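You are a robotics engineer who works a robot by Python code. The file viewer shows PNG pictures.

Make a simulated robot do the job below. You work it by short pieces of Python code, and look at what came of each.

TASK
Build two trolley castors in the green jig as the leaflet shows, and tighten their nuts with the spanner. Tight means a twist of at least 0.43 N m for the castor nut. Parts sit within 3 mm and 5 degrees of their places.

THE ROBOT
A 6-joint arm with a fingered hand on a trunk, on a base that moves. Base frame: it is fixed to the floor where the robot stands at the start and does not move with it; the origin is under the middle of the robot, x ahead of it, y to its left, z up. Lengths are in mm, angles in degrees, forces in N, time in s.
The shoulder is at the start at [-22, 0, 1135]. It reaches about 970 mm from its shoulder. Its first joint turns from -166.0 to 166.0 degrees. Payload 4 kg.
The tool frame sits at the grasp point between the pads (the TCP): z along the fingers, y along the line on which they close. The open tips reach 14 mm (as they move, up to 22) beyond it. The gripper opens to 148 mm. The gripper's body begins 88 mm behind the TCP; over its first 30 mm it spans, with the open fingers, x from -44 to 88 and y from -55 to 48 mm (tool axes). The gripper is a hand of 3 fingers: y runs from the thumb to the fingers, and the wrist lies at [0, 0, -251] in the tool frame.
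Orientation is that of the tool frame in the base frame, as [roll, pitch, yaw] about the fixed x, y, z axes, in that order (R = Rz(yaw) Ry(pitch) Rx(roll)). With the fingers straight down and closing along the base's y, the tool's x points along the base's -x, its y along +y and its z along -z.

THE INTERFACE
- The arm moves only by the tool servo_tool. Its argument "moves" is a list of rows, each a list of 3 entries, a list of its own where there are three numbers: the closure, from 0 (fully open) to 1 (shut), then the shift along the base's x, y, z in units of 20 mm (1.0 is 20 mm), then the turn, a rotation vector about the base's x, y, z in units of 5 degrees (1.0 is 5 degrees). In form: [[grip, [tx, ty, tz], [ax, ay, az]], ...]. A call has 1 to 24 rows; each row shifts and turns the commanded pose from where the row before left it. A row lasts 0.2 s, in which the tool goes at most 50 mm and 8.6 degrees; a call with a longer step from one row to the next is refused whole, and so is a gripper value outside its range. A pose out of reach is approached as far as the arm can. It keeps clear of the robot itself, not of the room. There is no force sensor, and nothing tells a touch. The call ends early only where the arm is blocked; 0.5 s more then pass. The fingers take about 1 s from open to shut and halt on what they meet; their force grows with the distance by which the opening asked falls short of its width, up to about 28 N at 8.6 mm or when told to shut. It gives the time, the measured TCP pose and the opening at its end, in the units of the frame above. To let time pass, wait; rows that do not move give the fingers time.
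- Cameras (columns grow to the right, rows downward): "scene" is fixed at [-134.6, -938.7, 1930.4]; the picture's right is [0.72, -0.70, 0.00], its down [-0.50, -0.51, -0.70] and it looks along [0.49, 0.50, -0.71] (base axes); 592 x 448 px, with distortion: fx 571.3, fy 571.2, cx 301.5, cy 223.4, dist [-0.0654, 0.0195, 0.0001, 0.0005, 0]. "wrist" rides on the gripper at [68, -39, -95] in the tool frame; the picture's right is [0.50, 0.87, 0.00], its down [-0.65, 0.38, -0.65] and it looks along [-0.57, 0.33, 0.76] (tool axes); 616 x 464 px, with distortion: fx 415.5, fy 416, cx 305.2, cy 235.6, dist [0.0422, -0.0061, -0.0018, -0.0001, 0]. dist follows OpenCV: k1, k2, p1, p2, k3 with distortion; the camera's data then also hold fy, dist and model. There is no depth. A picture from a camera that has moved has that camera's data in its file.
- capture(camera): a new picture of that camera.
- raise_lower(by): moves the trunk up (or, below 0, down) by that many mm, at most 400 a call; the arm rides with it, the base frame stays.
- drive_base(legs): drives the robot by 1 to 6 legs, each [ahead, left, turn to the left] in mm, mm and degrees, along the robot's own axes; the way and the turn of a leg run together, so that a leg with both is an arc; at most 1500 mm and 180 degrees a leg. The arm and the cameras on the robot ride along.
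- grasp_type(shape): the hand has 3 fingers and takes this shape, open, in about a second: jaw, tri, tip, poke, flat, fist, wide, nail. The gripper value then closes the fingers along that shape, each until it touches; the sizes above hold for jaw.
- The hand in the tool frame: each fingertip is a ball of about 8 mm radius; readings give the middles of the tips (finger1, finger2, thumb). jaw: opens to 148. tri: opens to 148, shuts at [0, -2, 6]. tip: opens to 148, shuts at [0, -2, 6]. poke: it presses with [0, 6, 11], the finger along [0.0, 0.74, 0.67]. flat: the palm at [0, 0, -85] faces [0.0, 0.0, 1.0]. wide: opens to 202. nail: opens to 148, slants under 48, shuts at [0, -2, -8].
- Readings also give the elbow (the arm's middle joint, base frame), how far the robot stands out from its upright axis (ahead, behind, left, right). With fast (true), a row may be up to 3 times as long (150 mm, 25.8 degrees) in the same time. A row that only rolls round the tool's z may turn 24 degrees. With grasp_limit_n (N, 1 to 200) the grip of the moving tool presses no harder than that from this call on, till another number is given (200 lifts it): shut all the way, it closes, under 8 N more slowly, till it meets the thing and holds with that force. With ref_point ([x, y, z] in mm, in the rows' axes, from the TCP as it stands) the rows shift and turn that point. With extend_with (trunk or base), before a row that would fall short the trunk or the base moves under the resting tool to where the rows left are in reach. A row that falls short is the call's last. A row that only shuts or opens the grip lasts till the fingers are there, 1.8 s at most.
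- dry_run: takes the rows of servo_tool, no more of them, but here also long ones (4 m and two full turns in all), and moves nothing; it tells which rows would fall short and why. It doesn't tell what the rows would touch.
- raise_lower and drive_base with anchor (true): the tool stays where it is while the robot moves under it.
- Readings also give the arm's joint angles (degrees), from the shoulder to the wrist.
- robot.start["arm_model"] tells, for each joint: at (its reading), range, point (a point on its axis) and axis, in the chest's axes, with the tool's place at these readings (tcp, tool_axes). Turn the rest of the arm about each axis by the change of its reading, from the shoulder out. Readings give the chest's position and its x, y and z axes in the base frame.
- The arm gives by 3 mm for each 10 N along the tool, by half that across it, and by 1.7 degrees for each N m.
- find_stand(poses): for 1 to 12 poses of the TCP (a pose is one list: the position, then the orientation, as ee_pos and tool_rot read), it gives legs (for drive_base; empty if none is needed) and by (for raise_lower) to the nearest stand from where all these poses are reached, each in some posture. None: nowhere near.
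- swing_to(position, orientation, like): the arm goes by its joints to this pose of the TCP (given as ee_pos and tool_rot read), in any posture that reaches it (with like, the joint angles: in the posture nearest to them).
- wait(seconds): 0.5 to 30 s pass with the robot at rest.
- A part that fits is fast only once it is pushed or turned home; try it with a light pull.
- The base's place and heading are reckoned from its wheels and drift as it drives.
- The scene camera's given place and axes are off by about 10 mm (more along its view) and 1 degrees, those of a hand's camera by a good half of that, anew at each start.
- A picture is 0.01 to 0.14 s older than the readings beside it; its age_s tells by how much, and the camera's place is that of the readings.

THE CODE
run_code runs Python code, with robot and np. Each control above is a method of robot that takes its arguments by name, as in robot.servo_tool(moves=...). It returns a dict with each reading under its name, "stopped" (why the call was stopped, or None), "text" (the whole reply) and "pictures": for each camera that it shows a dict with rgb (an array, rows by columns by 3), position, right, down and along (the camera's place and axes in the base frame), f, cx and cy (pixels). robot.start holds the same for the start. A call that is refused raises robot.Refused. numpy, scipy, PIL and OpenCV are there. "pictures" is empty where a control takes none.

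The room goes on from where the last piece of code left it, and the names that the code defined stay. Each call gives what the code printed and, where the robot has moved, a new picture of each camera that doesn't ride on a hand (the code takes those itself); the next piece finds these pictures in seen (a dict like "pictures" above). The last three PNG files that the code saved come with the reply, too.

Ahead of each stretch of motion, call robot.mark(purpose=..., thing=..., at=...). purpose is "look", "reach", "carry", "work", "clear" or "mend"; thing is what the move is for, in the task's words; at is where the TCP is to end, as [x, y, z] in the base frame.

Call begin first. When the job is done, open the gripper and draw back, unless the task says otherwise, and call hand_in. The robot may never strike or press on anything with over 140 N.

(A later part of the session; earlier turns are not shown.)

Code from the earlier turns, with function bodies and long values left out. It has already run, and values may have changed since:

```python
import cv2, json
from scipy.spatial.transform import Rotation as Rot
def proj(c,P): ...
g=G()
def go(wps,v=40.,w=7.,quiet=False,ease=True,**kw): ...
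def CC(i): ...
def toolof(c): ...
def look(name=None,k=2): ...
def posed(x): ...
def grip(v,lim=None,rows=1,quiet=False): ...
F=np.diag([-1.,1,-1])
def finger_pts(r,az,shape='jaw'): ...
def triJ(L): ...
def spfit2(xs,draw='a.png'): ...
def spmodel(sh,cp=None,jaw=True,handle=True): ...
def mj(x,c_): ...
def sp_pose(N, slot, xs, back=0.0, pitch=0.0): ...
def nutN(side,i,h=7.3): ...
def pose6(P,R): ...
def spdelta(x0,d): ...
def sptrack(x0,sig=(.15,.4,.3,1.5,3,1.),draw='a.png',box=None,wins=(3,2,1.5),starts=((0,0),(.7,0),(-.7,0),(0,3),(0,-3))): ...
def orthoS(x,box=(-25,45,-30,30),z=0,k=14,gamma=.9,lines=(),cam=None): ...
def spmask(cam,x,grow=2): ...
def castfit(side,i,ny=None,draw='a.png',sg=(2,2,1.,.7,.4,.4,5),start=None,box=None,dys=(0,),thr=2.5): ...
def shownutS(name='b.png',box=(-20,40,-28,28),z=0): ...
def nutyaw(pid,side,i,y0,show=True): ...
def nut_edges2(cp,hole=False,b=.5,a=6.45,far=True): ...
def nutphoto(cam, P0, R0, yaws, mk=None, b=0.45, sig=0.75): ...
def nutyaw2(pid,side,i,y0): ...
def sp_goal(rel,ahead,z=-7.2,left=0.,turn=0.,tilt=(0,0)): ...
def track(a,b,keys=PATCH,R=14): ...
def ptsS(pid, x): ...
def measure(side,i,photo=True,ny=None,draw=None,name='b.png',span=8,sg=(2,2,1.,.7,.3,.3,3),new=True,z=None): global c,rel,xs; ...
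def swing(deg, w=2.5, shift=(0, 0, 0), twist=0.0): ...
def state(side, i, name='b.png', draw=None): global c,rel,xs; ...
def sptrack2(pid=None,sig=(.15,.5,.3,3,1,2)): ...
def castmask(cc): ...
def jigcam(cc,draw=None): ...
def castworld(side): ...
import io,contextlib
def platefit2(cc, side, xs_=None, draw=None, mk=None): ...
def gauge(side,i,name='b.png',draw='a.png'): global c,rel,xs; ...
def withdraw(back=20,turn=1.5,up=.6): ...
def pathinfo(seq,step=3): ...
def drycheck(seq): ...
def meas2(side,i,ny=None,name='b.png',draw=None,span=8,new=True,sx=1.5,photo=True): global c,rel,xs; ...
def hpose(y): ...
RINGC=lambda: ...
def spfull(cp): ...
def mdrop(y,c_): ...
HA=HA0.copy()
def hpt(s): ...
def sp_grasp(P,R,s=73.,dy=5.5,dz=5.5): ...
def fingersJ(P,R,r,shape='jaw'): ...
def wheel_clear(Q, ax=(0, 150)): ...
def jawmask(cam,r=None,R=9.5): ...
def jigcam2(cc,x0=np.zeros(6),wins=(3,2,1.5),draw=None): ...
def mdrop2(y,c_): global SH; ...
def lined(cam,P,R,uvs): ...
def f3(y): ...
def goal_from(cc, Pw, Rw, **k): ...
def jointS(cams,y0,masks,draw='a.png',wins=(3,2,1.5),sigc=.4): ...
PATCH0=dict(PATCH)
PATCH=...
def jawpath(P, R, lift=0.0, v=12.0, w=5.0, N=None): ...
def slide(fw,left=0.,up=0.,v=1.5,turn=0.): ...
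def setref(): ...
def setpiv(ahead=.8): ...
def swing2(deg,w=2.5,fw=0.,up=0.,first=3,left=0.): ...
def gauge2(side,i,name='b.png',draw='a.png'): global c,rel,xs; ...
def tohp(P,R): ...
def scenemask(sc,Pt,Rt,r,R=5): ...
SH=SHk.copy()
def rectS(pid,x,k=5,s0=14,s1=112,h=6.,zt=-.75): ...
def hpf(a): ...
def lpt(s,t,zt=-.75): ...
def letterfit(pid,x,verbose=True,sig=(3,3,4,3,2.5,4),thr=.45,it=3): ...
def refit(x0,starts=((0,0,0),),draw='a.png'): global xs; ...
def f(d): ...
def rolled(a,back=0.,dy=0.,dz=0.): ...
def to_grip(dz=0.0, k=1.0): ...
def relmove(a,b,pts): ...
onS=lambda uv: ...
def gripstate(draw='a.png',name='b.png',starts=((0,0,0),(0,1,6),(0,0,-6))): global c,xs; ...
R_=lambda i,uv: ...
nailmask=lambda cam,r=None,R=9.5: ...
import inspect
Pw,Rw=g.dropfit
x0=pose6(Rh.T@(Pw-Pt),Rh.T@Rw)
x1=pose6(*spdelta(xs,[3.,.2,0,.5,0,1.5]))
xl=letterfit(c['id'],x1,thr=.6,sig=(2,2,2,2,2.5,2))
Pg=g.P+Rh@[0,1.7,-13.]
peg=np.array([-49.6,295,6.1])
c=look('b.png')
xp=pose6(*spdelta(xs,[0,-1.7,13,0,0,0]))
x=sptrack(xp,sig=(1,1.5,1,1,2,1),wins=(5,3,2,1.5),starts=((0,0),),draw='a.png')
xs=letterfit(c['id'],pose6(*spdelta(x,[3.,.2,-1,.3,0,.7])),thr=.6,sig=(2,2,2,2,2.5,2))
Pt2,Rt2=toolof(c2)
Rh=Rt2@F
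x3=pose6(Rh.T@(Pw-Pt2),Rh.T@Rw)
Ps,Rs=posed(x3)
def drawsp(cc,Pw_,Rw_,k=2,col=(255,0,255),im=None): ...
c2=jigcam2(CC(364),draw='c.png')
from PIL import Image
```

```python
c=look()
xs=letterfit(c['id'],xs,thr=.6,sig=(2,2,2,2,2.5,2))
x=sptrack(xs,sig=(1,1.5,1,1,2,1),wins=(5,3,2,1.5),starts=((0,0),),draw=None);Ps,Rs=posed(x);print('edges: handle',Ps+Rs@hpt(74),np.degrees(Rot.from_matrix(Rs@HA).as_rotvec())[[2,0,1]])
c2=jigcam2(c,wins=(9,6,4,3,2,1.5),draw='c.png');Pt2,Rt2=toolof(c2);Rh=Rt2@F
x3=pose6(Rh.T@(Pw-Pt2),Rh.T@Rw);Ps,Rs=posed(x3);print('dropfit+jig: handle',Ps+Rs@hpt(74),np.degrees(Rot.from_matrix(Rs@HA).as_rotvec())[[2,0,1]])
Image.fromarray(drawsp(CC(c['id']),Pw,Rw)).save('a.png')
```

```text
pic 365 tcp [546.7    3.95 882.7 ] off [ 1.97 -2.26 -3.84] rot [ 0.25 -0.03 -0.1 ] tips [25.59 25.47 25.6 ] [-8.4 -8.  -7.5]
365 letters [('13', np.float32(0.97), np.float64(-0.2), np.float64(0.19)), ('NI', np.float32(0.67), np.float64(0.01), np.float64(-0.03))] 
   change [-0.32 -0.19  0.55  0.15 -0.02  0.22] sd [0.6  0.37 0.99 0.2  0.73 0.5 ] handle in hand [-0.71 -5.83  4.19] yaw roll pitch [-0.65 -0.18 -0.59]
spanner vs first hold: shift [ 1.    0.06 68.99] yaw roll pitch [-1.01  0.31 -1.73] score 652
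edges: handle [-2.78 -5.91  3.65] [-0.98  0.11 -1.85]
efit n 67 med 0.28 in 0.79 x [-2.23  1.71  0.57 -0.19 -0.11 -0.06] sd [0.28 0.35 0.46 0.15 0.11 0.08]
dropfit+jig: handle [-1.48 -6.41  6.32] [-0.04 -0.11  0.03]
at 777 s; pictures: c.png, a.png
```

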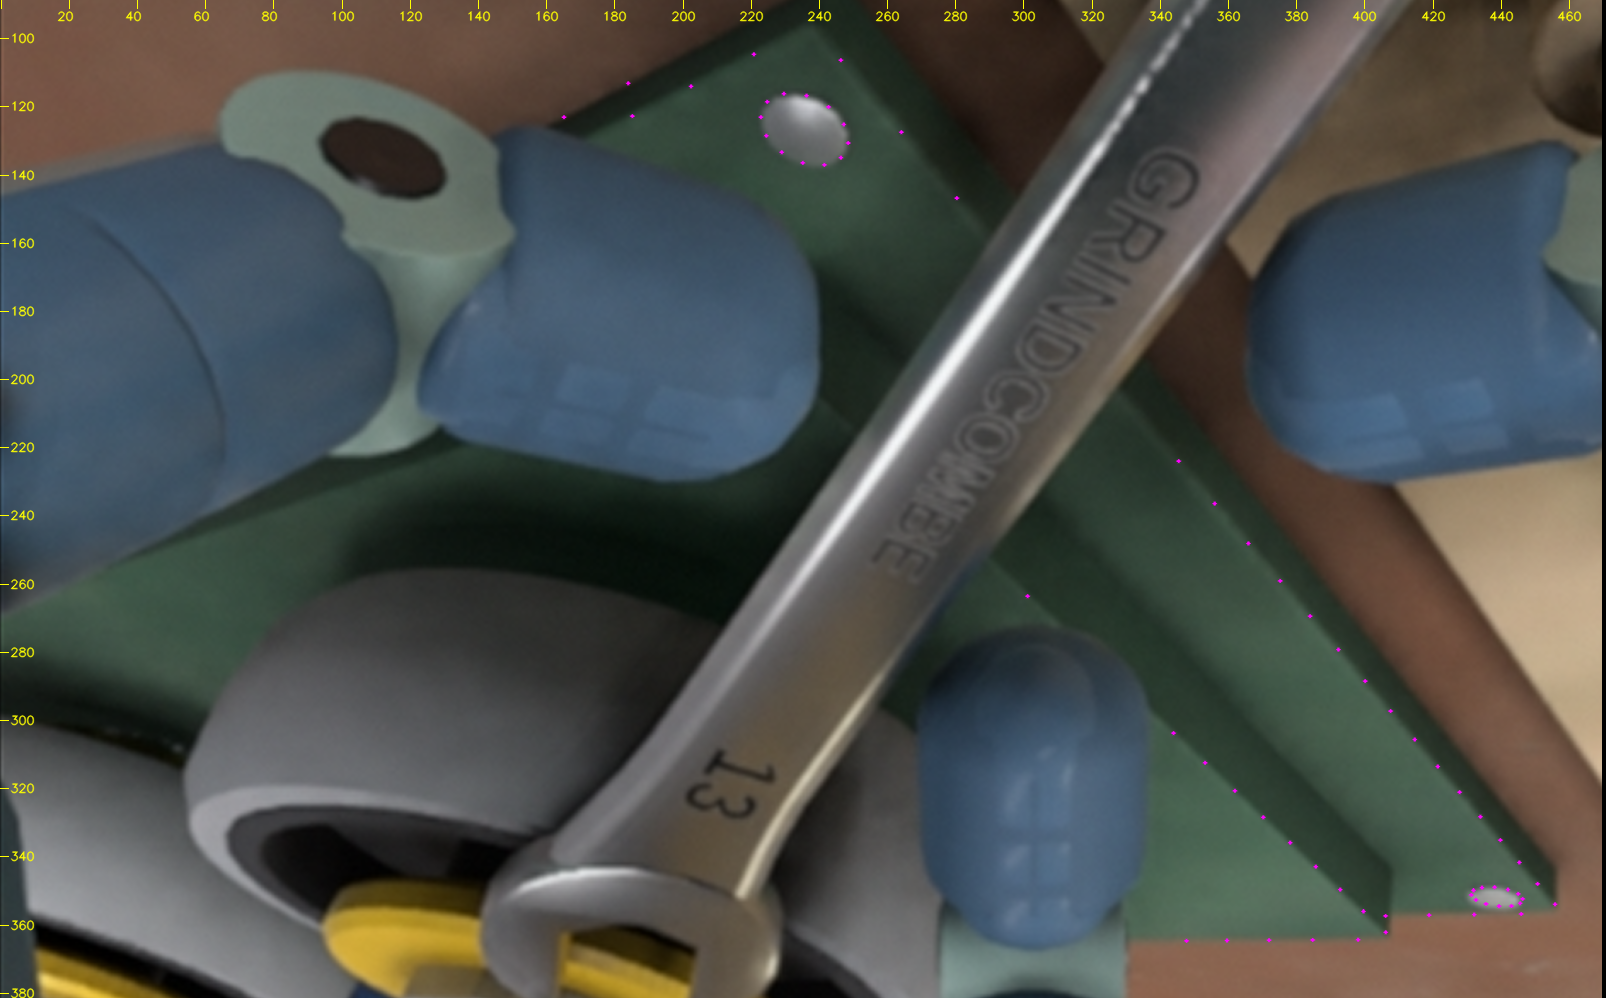

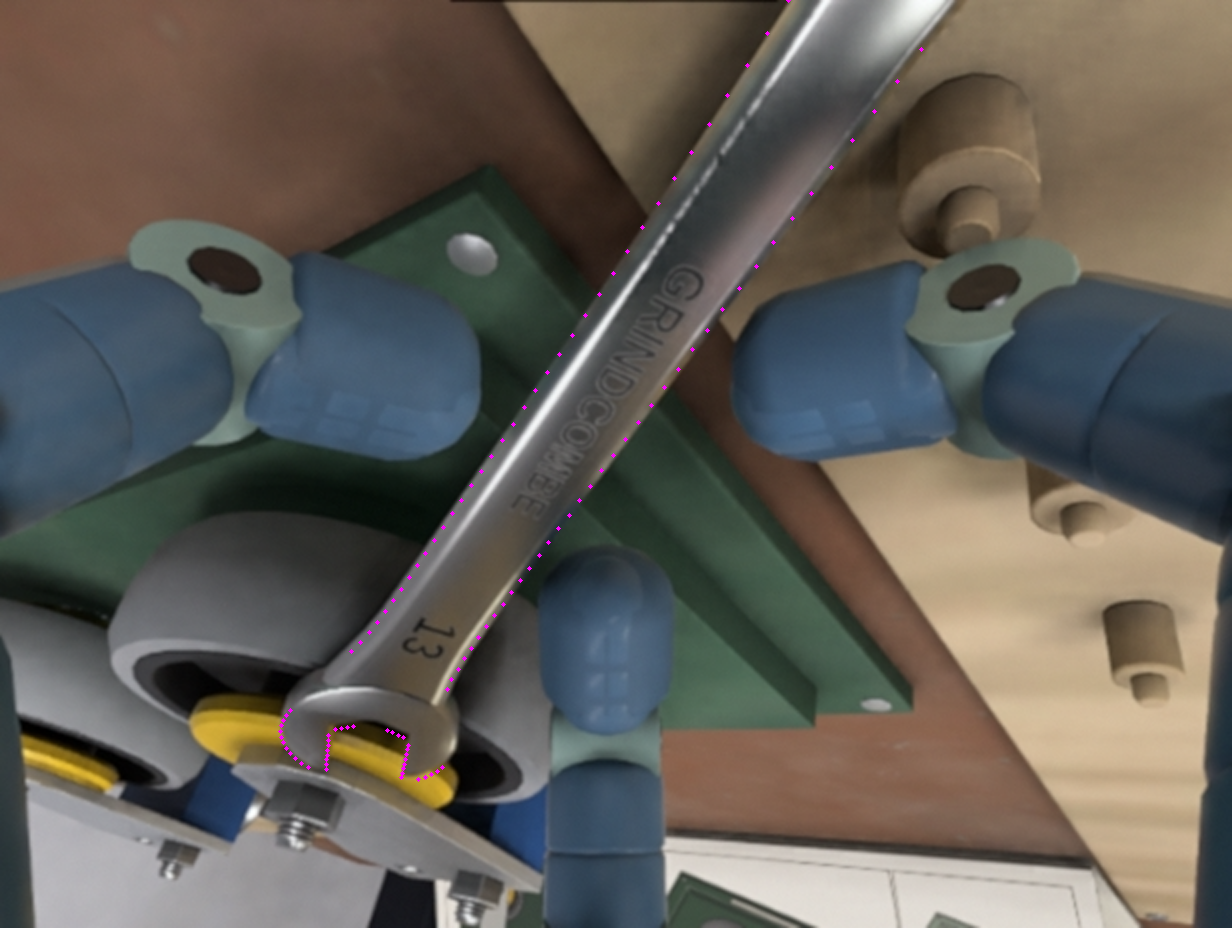

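```python
robot.mark(purpose='mend',thing='spanner',at=[float(v) for v in g.P])
q=grip(1.0,5);print(q['text'][:600])
c=look('b.png')
best=None
for dy,dz,dr in ((2.5,0,0),(2.5,-1.5,15),(2.5,-1.5,25),(2.5,-1.5,-15),(2.5,2,0)):
    with contextlib.redirect_stdout(io.StringIO()): x=sptrack(pose6(*spdelta(xs,[0,dy,dz,0,dr,0])),sig=(1.,1.5,1.2,2,5,2),wins=(6,4,3,2,1.5),starts=((0,0),),draw=None)
    Ps,Rs=posed(x);print(round(g.score),'handle',Ps+Rs@hpt(74),np.degrees(Rot.from_matrix(Rs@HA).as_rotvec())[[2,0,1]])
    if best is None or g.score>best[0]: best=(g.score,x)
x=sptrack(best[1],sig=(.7,1,1,2,3,2),wins=(2,1.5),starts=((0,0),),draw='a.png')
```

```text
t 778.3 pos [543.4, 5.7, 884.8] psi -84.8 err [-1.33 -0.51 -1.73] [ 0.18 -0.2  -0.01] w 16.1 stop None q [-49.6, 26.0, 0.0, 131.4, -38.4, 35.3, 58.3]
time: 778.3
ee_pos: [543.4, 5.7, 884.8]
tool_rot: [-176.6, 18.7, 95.8]
width: 16.1
shape: nail
fingertips: [[12.2, 8.3, -8.0], [-9.0, 6.3, -7.1], [-0.1, -21.3, -6.9]]
joint angles: [-49.6, 26.0, 0.0, 131.4, -38.4, 35.3, 58.3]
elbow: [438.5, -5.7, 1436.5]
joints allow a turn about the tool's z of: [110.0, -230.0]
trunk travel left (down, up): [-284.0, 33.0]
robot x, y, heading: [243.9, -94.3, -21.5]
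stands out: [295.0, 271.0, 359.0, 260.0]
chest position: [201.0, -75.7, 1138.7]
chest axes: [[0.9248, -0.3603, -0.1222], [0.363, 0.9318, 0.0], [0.1139, -0.0444, 0.9925]]
pic 366 tcp [546.85   4.06 882.92] off [ 2.12 -2.15 -3.62] rot [ 0.26 -0.06 -0.09] tips [14.76 10.99 21.3 ] [-8.  -7.1 -6.9]
428 handle [-0.94 -3.62  4.68] [-0.3  -3.52  1.15]
436 handle [ 1.44 -2.24  1.14] [-0.96 15.79 -2.09]
448 handle [-0.54 -2.65  1.67] [-0.54 37.59 -1.78]
490 handle [-2.27 -3.21  1.2 ] [ -1.3  -21.03  -0.95]
427 handle [-0.11 -3.96  6.12] [-0.92  2.76 -0.59]
spanner vs first hold: shift [ 0.59  2.66 66.82] yaw roll pitch [ -1.38 -21.54  -0.93] score 487
at 778 s; pictures: scene, b.png, a.png
```

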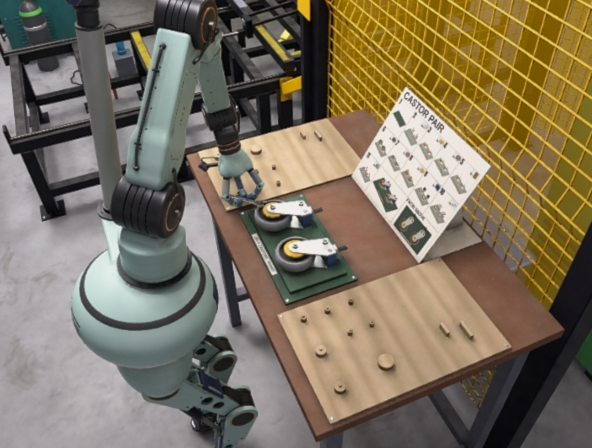

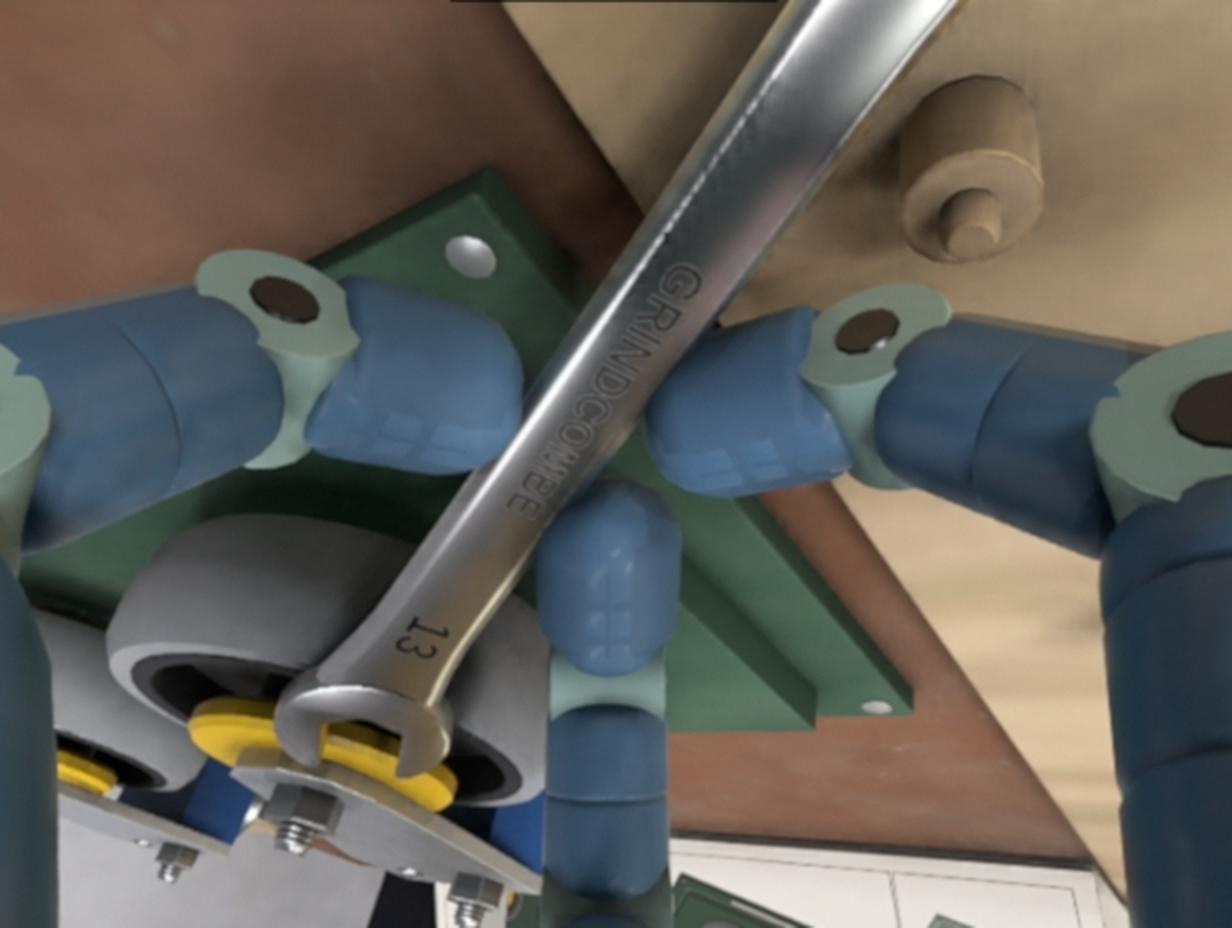

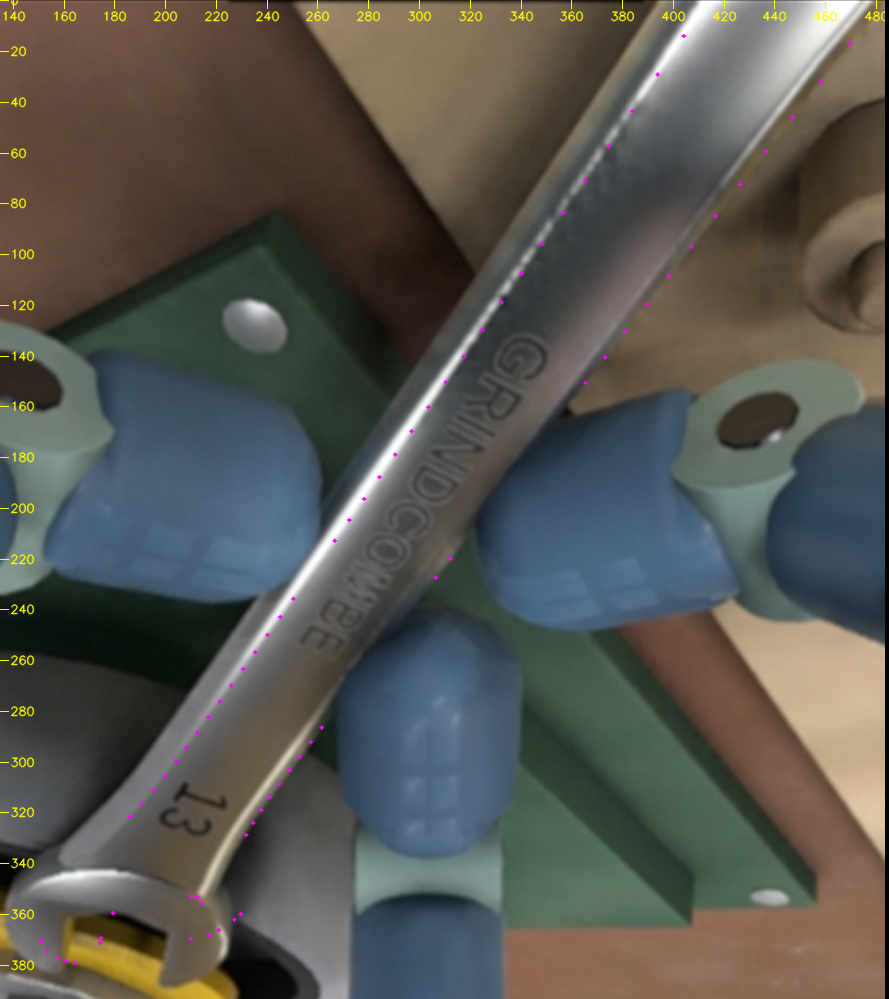

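```python
def fitany(x0,starts,draw='a.png',sig=(1.,1.,1.2,1.5,5,1.5),wins=(4,3,2,1.5)):
    best=None
    for dy,dz,dr in starts:
        with contextlib.redirect_stdout(io.StringIO()): x=sptrack(pose6(*spdelta(x0,[0,dy,dz,0,dr,0])),sig=sig,wins=wins,starts=((0,0),),draw=None)
        Ps,Rs=posed(x);print(round(g.score),'handle',Ps+Rs@hpt(74),np.degrees(Rot.from_matrix(Rs@HA).as_rotvec())[[2,0,1]])
        if best is None or g.score>best[0]: best=(g.score,x)
    with contextlib.redirect_stdout(io.StringIO()): x=sptrack(best[1],sig=(.7,1,1,2,3,2),wins=(2,1.5),starts=((0,0),),draw=draw)
    return x
xb=pose6(*spdelta(xs,[0,0,0,-1,0,0]))
x=fitany(xb,((0,0,0),(-.5,0,0),(0,-1,5),(0,0,-5),(0,1,0)))
xl=letterfit(c['id'],pose6(*spdelta(x,[2.,.2,0,.3,0,1.])),thr=.6,sig=(2,2,2,2,2.5,2))
```

```text
492 handle [-4.62 -5.16  2.49] [-2.71 -0.48 -3.15]
633 handle [-4.08 -6.65  4.7 ] [-1.37  1.46 -1.83]
630 handle [-4.48 -6.64  4.68] [-1.43  1.54 -1.99]
467 handle [-1.19 -5.33  3.25] [-1.91 -3.95 -1.46]
503 handle [-0.14 -4.92  2.19] [-1.97  0.69 -2.24]
366 letters [('13', np.float32(0.98), np.float64(-0.15), np.float64(0.04)), ('EB', np.float32(0.71), np.float64(0.03), np.float64(0.06)), ('NI', np.float32(0.67), np.float64(-0.01), np.float64(-0.04))] 
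   change [ 0.95 -0.28  1.03  0.4  -0.12  1.17] sd [0.39 0.21 0.6  0.13 0.8  0.32] handle in hand [-1.69 -6.85  5.87] yaw roll pitch [-0.71  1.4   0.15]
at 778 s; pictures: a.png
```

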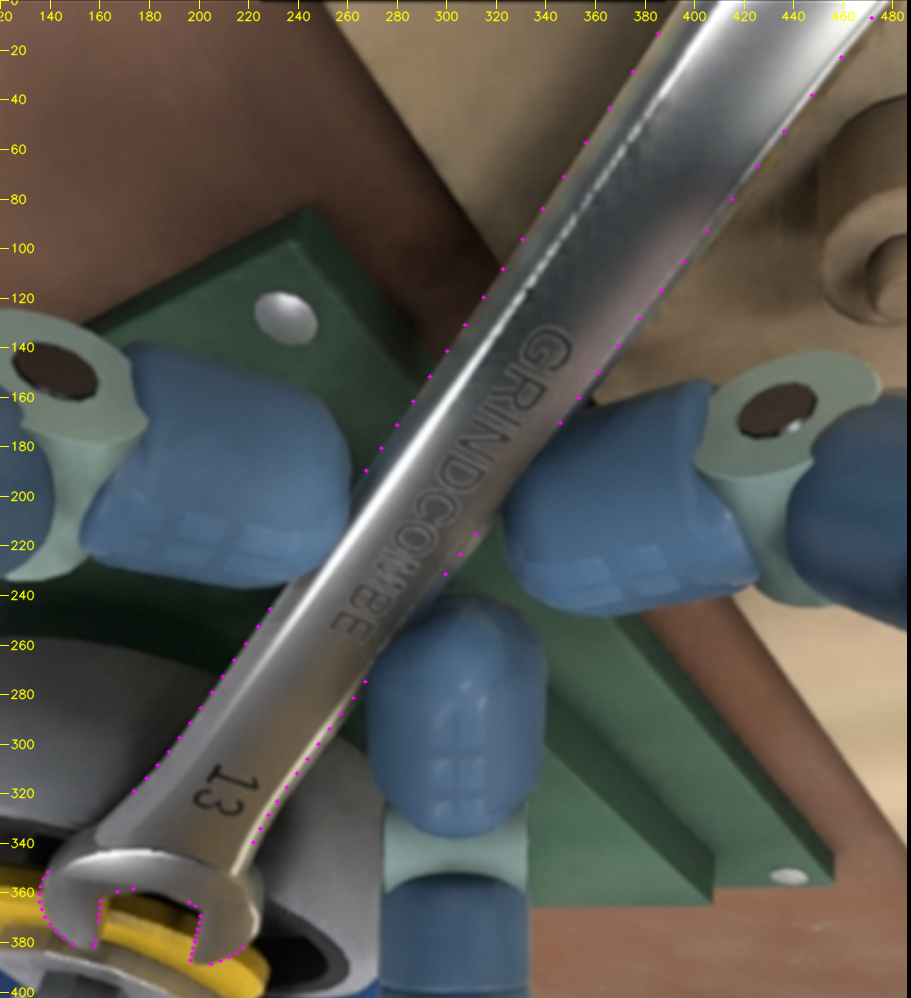

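```python
xs=xl.copy()
Pg=g.P+[0,0,10.]
robot.mark(purpose='carry',thing='spanner',at=[float(v) for v in Pg])
q=go([(Pg,g.R,1.)],v=5,quiet=True,ease=False);print(q['fingertips'],q['width'])
c=look('b.png')
x=fitany(pose6(*spdelta(xs,[-2,0,0,-.5,0,-1])),((0,0,0),(0,-1,12),(0,-1,-12),(0,-2,24),(0,-2,-24)))
```

```text
[[7.1, 5.2, -9.2], [-7.4, 5.0, -9.4], [0.4, -16.7, -8.2]] 10.3
pic 367 tcp [546.49   4.86 894.15] off [ 1.76 -1.35 -2.38] rot [ 0.36 -0.06 -0.12] tips [ 8.8   8.93 16.7 ] [-9.2 -9.4 -8.2]
482 handle [-7.85 -7.63  6.76] [-1.69  0.56 -2.32]
549 handle [-4.79 -6.67  3.85] [-1.06 11.51 -1.17]
447 handle [-7.45 -6.18  2.8 ] [-2.94 -5.95 -3.24]
498 handle [-5.63 -6.7   3.78] [-1.17 20.72 -2.3 ]
452 handle [-5.03 -7.4   7.16] [ -0.58 -22.36   0.38]
at 779 s; pictures: scene, b.png, a.png
```

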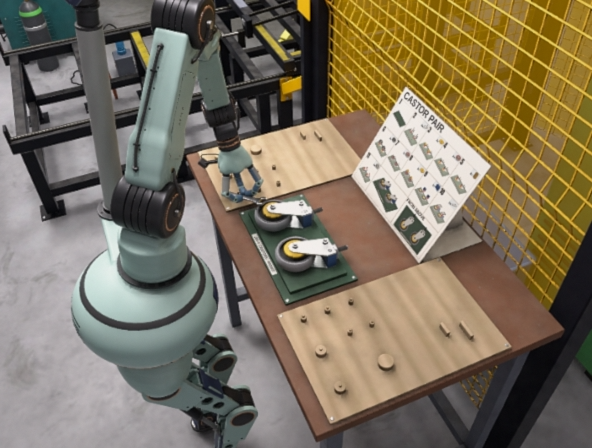

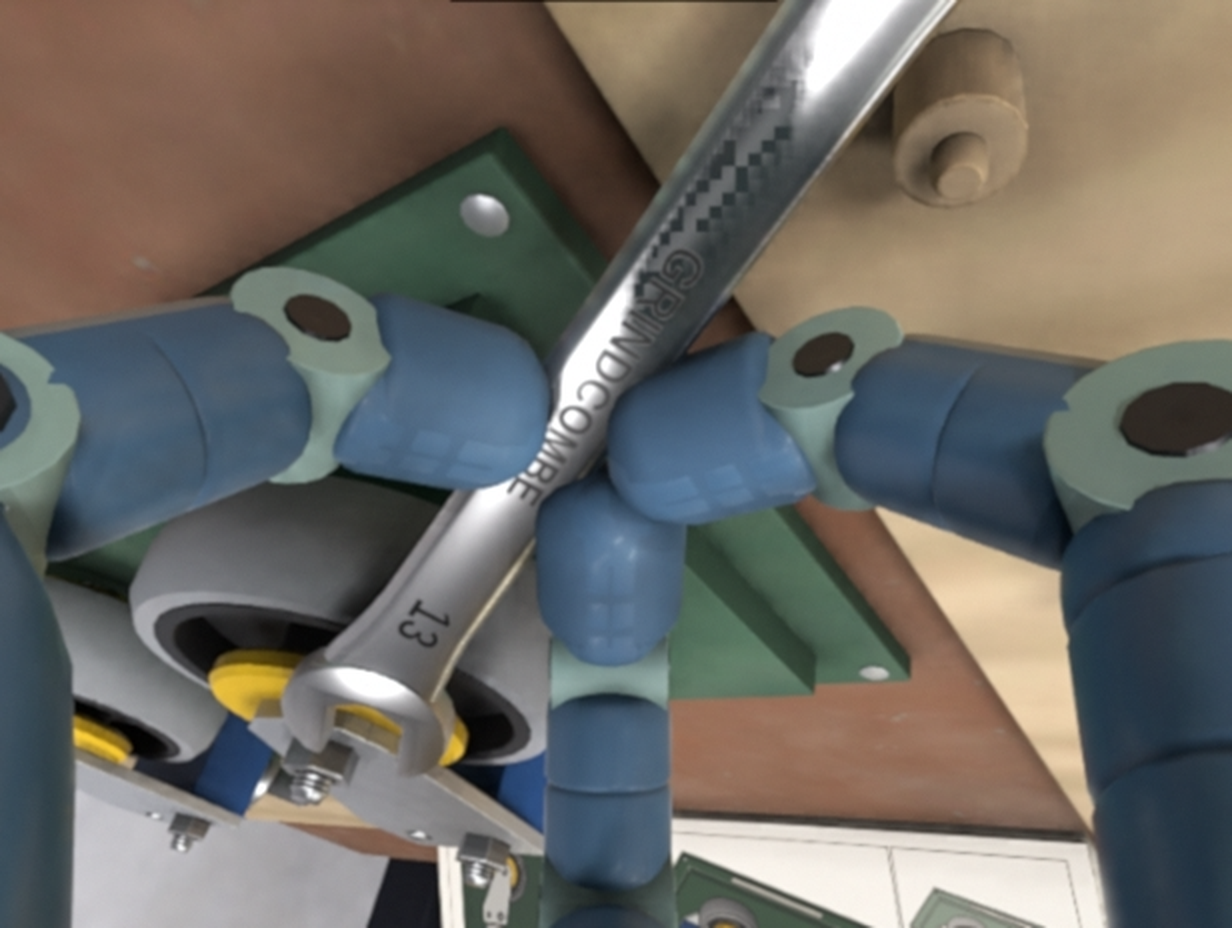

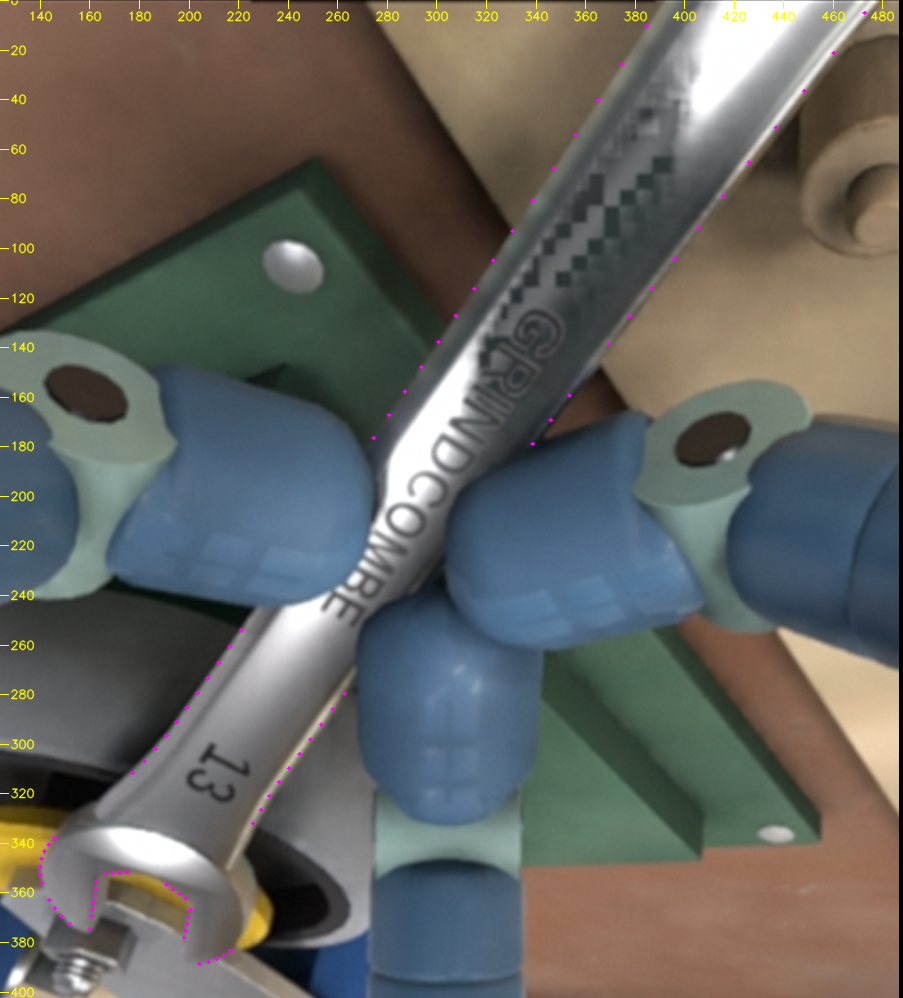

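```python
xl=letterfit(c['id'],pose6(*spdelta(x,[2.,.2,0,.3,0,1.])),thr=.55,sig=(2,2,2,2,3,2))
xe=x.copy()
print(PATCH0, PATCH)
Ps,Rs=posed(g.xs0);print('xs0',Ps+Rs@hpt(74),np.degrees(Rot.from_matrix(Rs@HA).as_rotvec())[[2,0,1]],g.ref[0])
for i in range(262,330):
    try: cc=CC(i);print(i,np.round(cc['tips'],1).tolist())
    except Exception as e: print(i,e)
```

```text
367 letters [('13', np.float32(0.99), np.float64(-0.0), np.float64(-0.21)), ('EB', np.float32(0.66), np.float64(0.02), np.float64(-0.04)), ('CD', np.float32(0.72), np.float64(-0.02), np.float64(0.05))] 
   change [ 0.5  -0.18  0.    0.08  0.02  0.26] sd [0.58 0.14 0.86 0.11 0.74 0.42] handle in hand [-2.39 -6.72  3.95] yaw roll pitch [-0.56 11.56  0.03]
{'13': (209, 317, 13, 15), 'MBE': (243, 257, 9, 13), 'G': (293, 166, 10, 11), 'slot': (180, 352, 7, 7), 'thumbpin': (156, 158, 22, 16), 'f1pin': (396, 178, 18, 14), 'f2': (304, 333, 30, 12)} {'13': (218, 299, 13, 15), 'MBE': (271, 228, 11, 14), 'G': (338, 130, 10, 11), 'slot': (176, 342, 7, 7), 'thumbpin': (203, 177, 22, 16), 'f1pin': (395, 179, 18, 14), 'f2': (309, 300, 30, 12)}
xs0 [ -3.64  -6.22 -65.31] [ 0.03 -0.2  -0.11] 345
262 [[11.3, 6.4, -9.1], [-9.7, 5.4, -8.7], [-0.5, -12.1, -8.6]]
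263 [[11.9, 3.5, -7.6], [-9.6, 8.0, -9.8], [-0.5, -12.1, -8.6]]
264 [[16.5, 8.4, -8.7], [-16.6, 10.3, -8.6], [-0.5, -20.1, -8.4]]
265 [[17.6, 11.1, -7.9], [-18.5, 9.4, -7.9], [0.2, -21.3, -7.6]]
266 [[17.6, 11.1, -7.9], [-18.5, 9.4, -7.9], [0.2, -21.3, -7.6]]
267 [[10.5, 6.0, -8.2], [-10.6, 6.0, -8.5], [0.0, -12.2, -10.0]]
268 [[10.6, 4.5, -8.8], [-11.2, 5.3, -8.8], [0.2, -13.3, -8.5]]
269 [[10.6, 4.5, -8.8], [-11.3, 6.7, -8.6], [-0.3, -12.4, -7.2]]
270 [[8.7, 4.8, -8.2], [-10.9, 6.0, -8.0], [-0.3, -12.4, -7.2]]
271 [[15.6, 8.9, -9.0], [-15.2, 9.0, -8.4], [0.3, -18.6, -7.8]]
272 [[16.8, 9.0, -9.3], [-16.9, 9.0, -9.3], [-0.5, -18.8, -9.2]]
273 [[15.9, 7.9, -9.0], [-15.1, 7.7, -10.1], [-0.1, -18.1, -9.4]]
274 [[15.9, 9.7, -8.1], [-16.6, 8.5, -8.2], [-0.2, -18.8, -7.1]]
275 [[10.9, 6.3, -10.1], [-9.9, 7.2, -8.7], [0.5, -11.8, -9.1]]
276 [[10.9, 6.3, -10.1], [-10.6, 6.4, -9.3], [0.5, -11.8, -9.1]]
277 [[10.9, 6.3, -10.1], [-10.6, 6.4, -9.3], [0.5, -11.8, -9.1]]
278 [[9.1, 6.1, -10.0], [-10.6, 6.4, -9.3], [0.5, -11.8, -9.1]]
279 [[8.2, 3.0, -10.8], [-11.0, 7.4, -7.5], [0.2, -13.5, -8.0]]
280 [[15.8, 9.5, -8.5], [-17.9, 9.6, -8.2], [0.4, -18.5, -8.3]]
281 [[18.1, 10.0, -7.6], [-17.3, 10.9, -8.1], [-0.5, -20.9, -8.2]]
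282 [[18.1, 10.0, -7.6], [-17.3, 10.9, -8.1], [-0.5, -20.9, -8.2]]
283 [[10.8, 6.2, -8.7], [-9.5, 5.6, -9.6], [0.1, -11.7, -8.9]]
284 [[12.1, 6.9, -7.6], [-10.2, 5.3, -8.7], [-0.2, -11.0, -8.6]]
285 [[12.1, 6.9, -7.6], [-10.2, 5.3, -8.7], [-0.2, -11.0, -8.6]]
286 [[10.2, 4.8, -9.7], [-10.2, 5.3, -8.7], [-0.2, -11.0, -8.6]]
287 [[16.2, 8.8, -8.9], [-15.7, 8.6, -7.8], [0.3, -18.8, -8.1]]
288 [[15.1, 9.0, -8.4], [-16.7, 9.9, -7.5], [-1.1, -18.6, -8.2]]
289 [[15.9, 9.7, -8.9], [-15.5, 9.4, -8.2], [-0.4, -17.5, -8.4]]
290 [[15.9, 9.3, -9.1], [-15.8, 9.0, -9.3], [0.6, -18.9, -8.2]]
291 [[16.2, 10.3, -7.6], [-16.7, 10.1, -7.5], [0.3, -19.3, -7.6]]
292 [[9.1, 6.3, -8.7], [-10.2, 5.6, -9.1], [0.0, -12.0, -9.2]]
293 [[12.2, 4.8, -8.7], [-9.8, 8.4, -9.2], [0.2, -12.6, -9.3]]
294 [[17.7, 10.7, -8.7], [-17.7, 10.4, -8.3], [1.0, -21.2, -8.1]]
295 [[25.7, 14.2, -7.8], [-25.4, 14.7, -7.4], [-0.2, -28.2, -8.2]]
296 [[25.7, 14.2, -7.8], [-25.4, 14.7, -7.4], [-0.2, -28.2, -8.2]]
297 [[6.4, 4.7, -8.1], [-6.8, 5.3, -7.1], [0.1, -19.0, -7.4]]
298 [[5.9, 2.6, -9.0], [-6.2, 4.2, -9.0], [-0.2, -19.1, -7.6]]
299 [[5.9, 2.6, -9.0], [-5.1, 3.0, -8.8], [-0.2, -19.1, -7.6]]
300 [[6.4, 2.2, -9.8], [-5.2, 3.4, -9.5], [0.4, -19.4, -6.0]]
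301 [[6.4, 2.2, -9.8], [-5.2, 3.4, -9.5], [0.4, -19.4, -6.0]]
302 [[6.4, 2.2, -9.8], [-5.2, 3.4, -9.5], [0.4, -19.4, -6.0]]
303 [[6.4, 2.2, -9.8], [-5.4, 2.7, -9.2], [0.4, -19.4, -6.0]]
304 [[6.4, 2.2, -9.8], [-5.4, 2.7, -9.2], [0.4, -19.4, -6.0]]
305 [[6.4, 2.2, -9.8], [-5.4, 2.7, -9.2], [0.4, -19.4, -6.0]]
306 [[6.4, 2.2, -9.8], [-5.4, 2.7, -9.2], [0.4, -19.4, -6.0]]
307 [[6.4, 2.2, -9.8], [-5.4, 2.7, -9.2], [0.4, -19.4, -6.0]]
308 [[6.4, 2.2, -9.8], [-5.4, 2.7, -9.2], [0.4, -19.4, -6.0]]
309 [[6.4, 2.2, -9.8], [-5.4, 2.7, -9.2], [0.4, -19.4, -6.0]]
310 [[6.4, 2.2, -9.8], [-5.4, 2.7, -9.2], [0.4, -19.4, -6.0]]
311 [[6.4, 2.2, -9.8], [-5.4, 2.7, -9.2], [0.4, -19.4, -6.0]]
312 [[6.4, 2.2, -9.8], [-5.5, 3.6, -9.3], [0.4, -19.4, -6.0]]
313 [[6.4, 2.2, -9.8], [-5.4, 3.2, -10.0], [0.4, -19.4, -6.0]]
314 [[6.4, 2.2, -9.8], [-5.1, 3.6, -8.6], [0.4, -19.4, -6.0]]
315 [[6.4, 2.2, -9.8], [-5.1, 3.6, -8.6], [0.4, -19.4, -6.0]]
316 [[6.4, 2.2, -9.8], [-5.1, 3.6, -8.6], [0.4, -19.4, -6.0]]
317 [[5.8, 2.0, -8.9], [-5.0, 1.9, -9.8], [0.4, -19.4, -6.0]]
318 [[5.8, 2.0, -8.9], [-5.0, 1.9, -9.8], [-0.1, -19.9, -6.6]]
319 [[5.8, 0.6, -9.1], [-5.0, 1.9, -9.8], [-0.3, -20.0, -5.1]]
320 [[5.1, 1.9, -8.9], [-5.0, 1.9, -9.8], [-0.1, -19.6, -6.0]]
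321 [[6.6, 0.8, -8.9], [-5.0, 1.9, -9.8], [0.4, -20.1, -4.8]]
322 [[6.6, 0.8, -8.9], [-6.0, 2.0, -8.8], [-0.3, -20.4, -4.7]]
323 [[6.4, 2.3, -10.0], [-6.6, 2.4, -9.2], [-0.1, -19.5, -6.0]]
324 [[6.4, 2.3, -10.0], [-6.6, 2.4, -9.2], [-0.5, -19.4, -4.9]]
325 [[5.7, 0.3, -9.1], [-5.8, 1.1, -8.9], [-0.5, -19.4, -4.9]]
326 [[5.7, 0.3, -9.1], [-4.6, 1.8, -9.2], [-0.1, -20.7, -4.7]]
327 [[5.4, 1.8, -9.7], [-6.3, 2.7, -8.9], [-0.1, -18.7, -6.1]]
328 [[5.4, 1.8, -9.7], [-6.3, 2.7, -8.9], [-0.1, -18.7, -6.1]]
329 [[5.4, 1.8, -9.7], [-6.3, 2.7, -8.9], [-0.1, -18.7, -6.1]]
at 779 s; pictures: none, as the robot has not moved
```

```python
ims=[cv2.resize(CC(i)['rgb'][60:420,100:460],None,fx=2,fy=2,interpolation=cv2.INTER_CUBIC) for i in (297,298,301,367)]
Image.fromarray(np.vstack([np.hstack(ims[:2]),np.hstack(ims[2:])])).save('a.png')
print([k for k in vars(g)])
print(g.hist)
```

```text
['P', 'R', 'grip', 'last', 'W', 'mount', 'dp', 'base', 'camT', 'off', 'sd', 'scene', 'score', 'plates', 'holes', 'occ', 'zh', 'xp', 'xw', 'xc', 'ns', 'top', 'ims', 'nuts', 'nyaw', 'spanner0', 'xs0', 'dsp', 'cast', 'cd', 'rel', 'turn2', 'ref', 'hist', 'piv', 'swung', 'gref', 'dguess', 's319', 'vsplate', 'drop', 'front', 'shd', 'dropfit', 'off0']
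[('L', 1, 0, np.float64(-54.97142269927772), np.float64(0.8408017346731469), np.float64(-0.00444698614594229), np.float64(-0.08286123379014744), np.float64(-0.0777829099581565), np.float64(0.5439358153377549), np.float64(0.07247524023046727), np.float64(-0.5884811017048768), np.float64(-0.7497812798200724), np.float64(-0.5909429057835165), np.float64(-0.12118741779768073)), ('L', 1, 10, np.float64(-64.47452533486468), np.float64(1.2087782673099579), np.float64(-0.029593049931416385), np.float64(-0.10555383818297964), np.float64(-0.09555367245599042), np.float64(0.8171849680156626), np.float64(0.1127477103849477), np.float64(-0.7824803840048334), np.float64(-0.8019959281641903), np.float64(-0.4944378977211104), np.float64(-0.16811553134527937)), ('L', 1, 18, np.float64(-73.05870130935322), np.float64(0.0787817705180635), np.float64(-0.02777528349250787), np.float64(-0.0492474605576154), np.float64(-0.01798968930507108), np.float64(-0.011712140436879029), np.float64(0.1268027712584678), np.float64(0.1297522933819168), np.float64(-0.9701418476132859), np.float64(-0.6088388863272227), np.float64(0.24982718495265294)), ('L', 1, 26, np.float64(-79.34773174901264), np.float64(1.3721285330001791), np.float64(-0.01401497937253181), np.float64(-0.14558503685510607), np.float64(-0.13062860950125876), np.float64(1.0242481300690338), np.float64(0.1401822818492214), np.float64(-0.019097902107575206), np.float64(-1.5822619384346666), np.float64(-0.7244303296158104), np.float64(0.3779237778964169)), ('L', 1, 32, np.float64(-86.20141639851599), np.float64(0.5697477987997881), np.float64(-0.03907411497381527), np.float64(-0.1043175803819811), np.float64(-0.0868157659863453), np.float64(0.4648779951949761), np.float64(0.034689488387323074), np.float64(0.24786842619987837), np.float64(-1.3409045204313832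), np.float64(-0.7119343686085224), np.float64(0.27502958670622213)), ('L', 1, 42, np.float64(-94.3592831154694), np.float64(2.0046851309430465), np.float64(-0.021481836773043664), np.float64(-0.24297028084841216), np.float64(-0.09430229378324904), np.float64(1.5666065508916822), np.float64(0.19990178942970463), np.float64(-0.9337118138549244), np.float64(-1.8733128906395182), np.float64(-0.6524211925374086), np.float64(0.2773496236869963)), ('L', 1, 52, np.float64(-104.42307956302665), np.float64(1.4588618549153904), np.float64(-0.042302459163373586), np.float64(-0.28174512326325046), np.float64(-0.09068680075522365), np.float64(1.2470479784747592), np.float64(0.19172732556673683), np.float64(0.0024442009345191037), np.float64(-2.157425469338739), np.float64(-0.5404637922311664), np.float64(0.11593228531682474)), ('L', 1, 62, np.float64(-114.55550182466867), np.float64(1.6461537687476613), np.float64(-0.029872583110758688), np.float64(-0.1345295731920653), np.float64(-0.0745876027045991), np.float64(1.1435264406822006), np.float64(0.10824000382087542), np.float64(0.26974356230612256), np.float64(-1.984984894369166), np.float64(-0.4497195642282251), np.float64(0.11744818880700966)), ('L', 1, 74, np.float64(-123.75666870305888), np.float64(3.1629210762807034), np.float64(-0.03191480678452241), np.float64(-0.29028885007215827), np.float64(-0.04511349471338147), np.float64(2.7566497756623707), np.float64(0.04614271940337984), np.float64(-0.7719849631759116), np.float64(-3.2688559191091975), np.float64(-0.10337609707930127), np.float64(0.35041964532441183)), ('L', 0, 20.0, np.float64(302.8609922488969), np.float64(8.931126505399606), np.float64(8.421314006747666), np.float64(-15.447918266057968), np.float64(-10.741398334503174), np.float64(-0.049066240934694985), np.float64(0.04547816285324157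), np.float64(0.005615135233408527), np.float64(0.14571245475155395), np.float64(-0.2599864264636954), np.float64(0.1146340915394415))]
at 779 s; pictures: a.png
```

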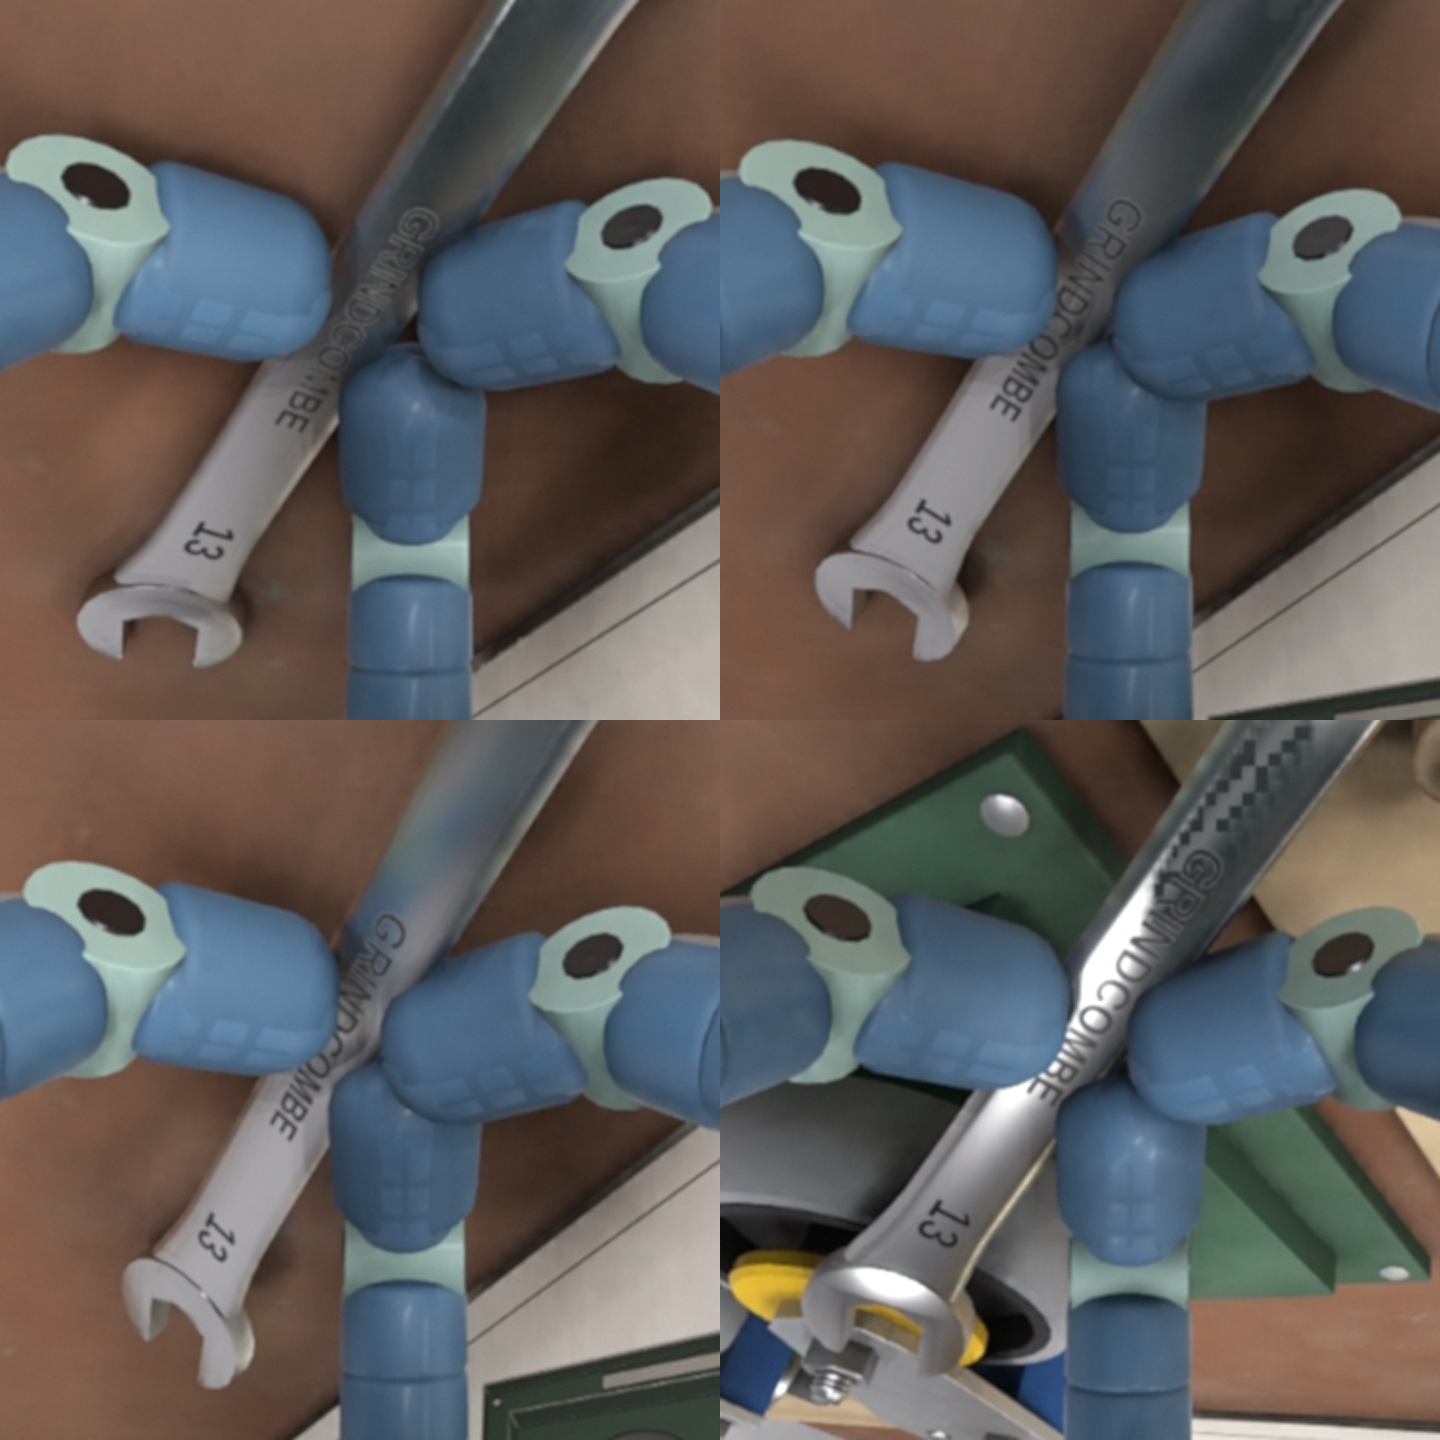

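```python
xs=xl.copy()
robot.mark(purpose='reach',thing='spanner (firm the grip)',at=[float(v) for v in g.P])
q=grip(1.0,13,rows=2,quiet=True);print(q['fingertips'],q['width'])
c=look('b.png')
x=fitany(pose6(*spdelta(xs,[-2,0,0,-.5,0,-1])),((0,0,0),(0,0,7),(-1,0,12),(-1,0,18),(-1.5,0,24)))
xl=letterfit(c['id'],pose6(*spdelta(x,[2.,.2,0,.3,0,1.])),thr=.55,sig=(2,2,2,2,3,2))
```

```text
[[7.1, 5.2, -9.2], [-7.4, 5.0, -9.4], [0.4, -15.8, -6.9]] 8.2
pic 368 tcp [546.58   4.94 893.97] off [ 1.85 -1.27 -2.57] rot [ 0.34 -0.05 -0.12] tips [ 8.8   8.93 15.81] [-9.2 -9.4 -6.9]
541 handle [-4.58 -6.23  2.69] [-1.4  15.06 -1.67]
541 handle [-4.6  -6.23  2.7 ] [-1.4  15.07 -1.67]
522 handle [-0.95 -5.44 -0.86] [-1.7  17.87 -2.71]
507 handle [-0.06 -5.58 -0.54] [-1.53 22.99 -2.68]
427 handle [-2.53 -7.29  2.42] [-0.55 26.7  -1.73]
368 letters [('13', np.float32(0.97), np.float64(-0.01), np.float64(-0.02))] 
   change [ 0.02 -1.14  0.29  0.86  0.51  0.22] sd [0.99 0.27 1.16 0.26 0.73 0.46] handle in hand [-2.6  -7.29  2.79] yaw roll pitch [-0.09 15.59 -0.62]
at 780 s; pictures: scene, b.png, a.png
```

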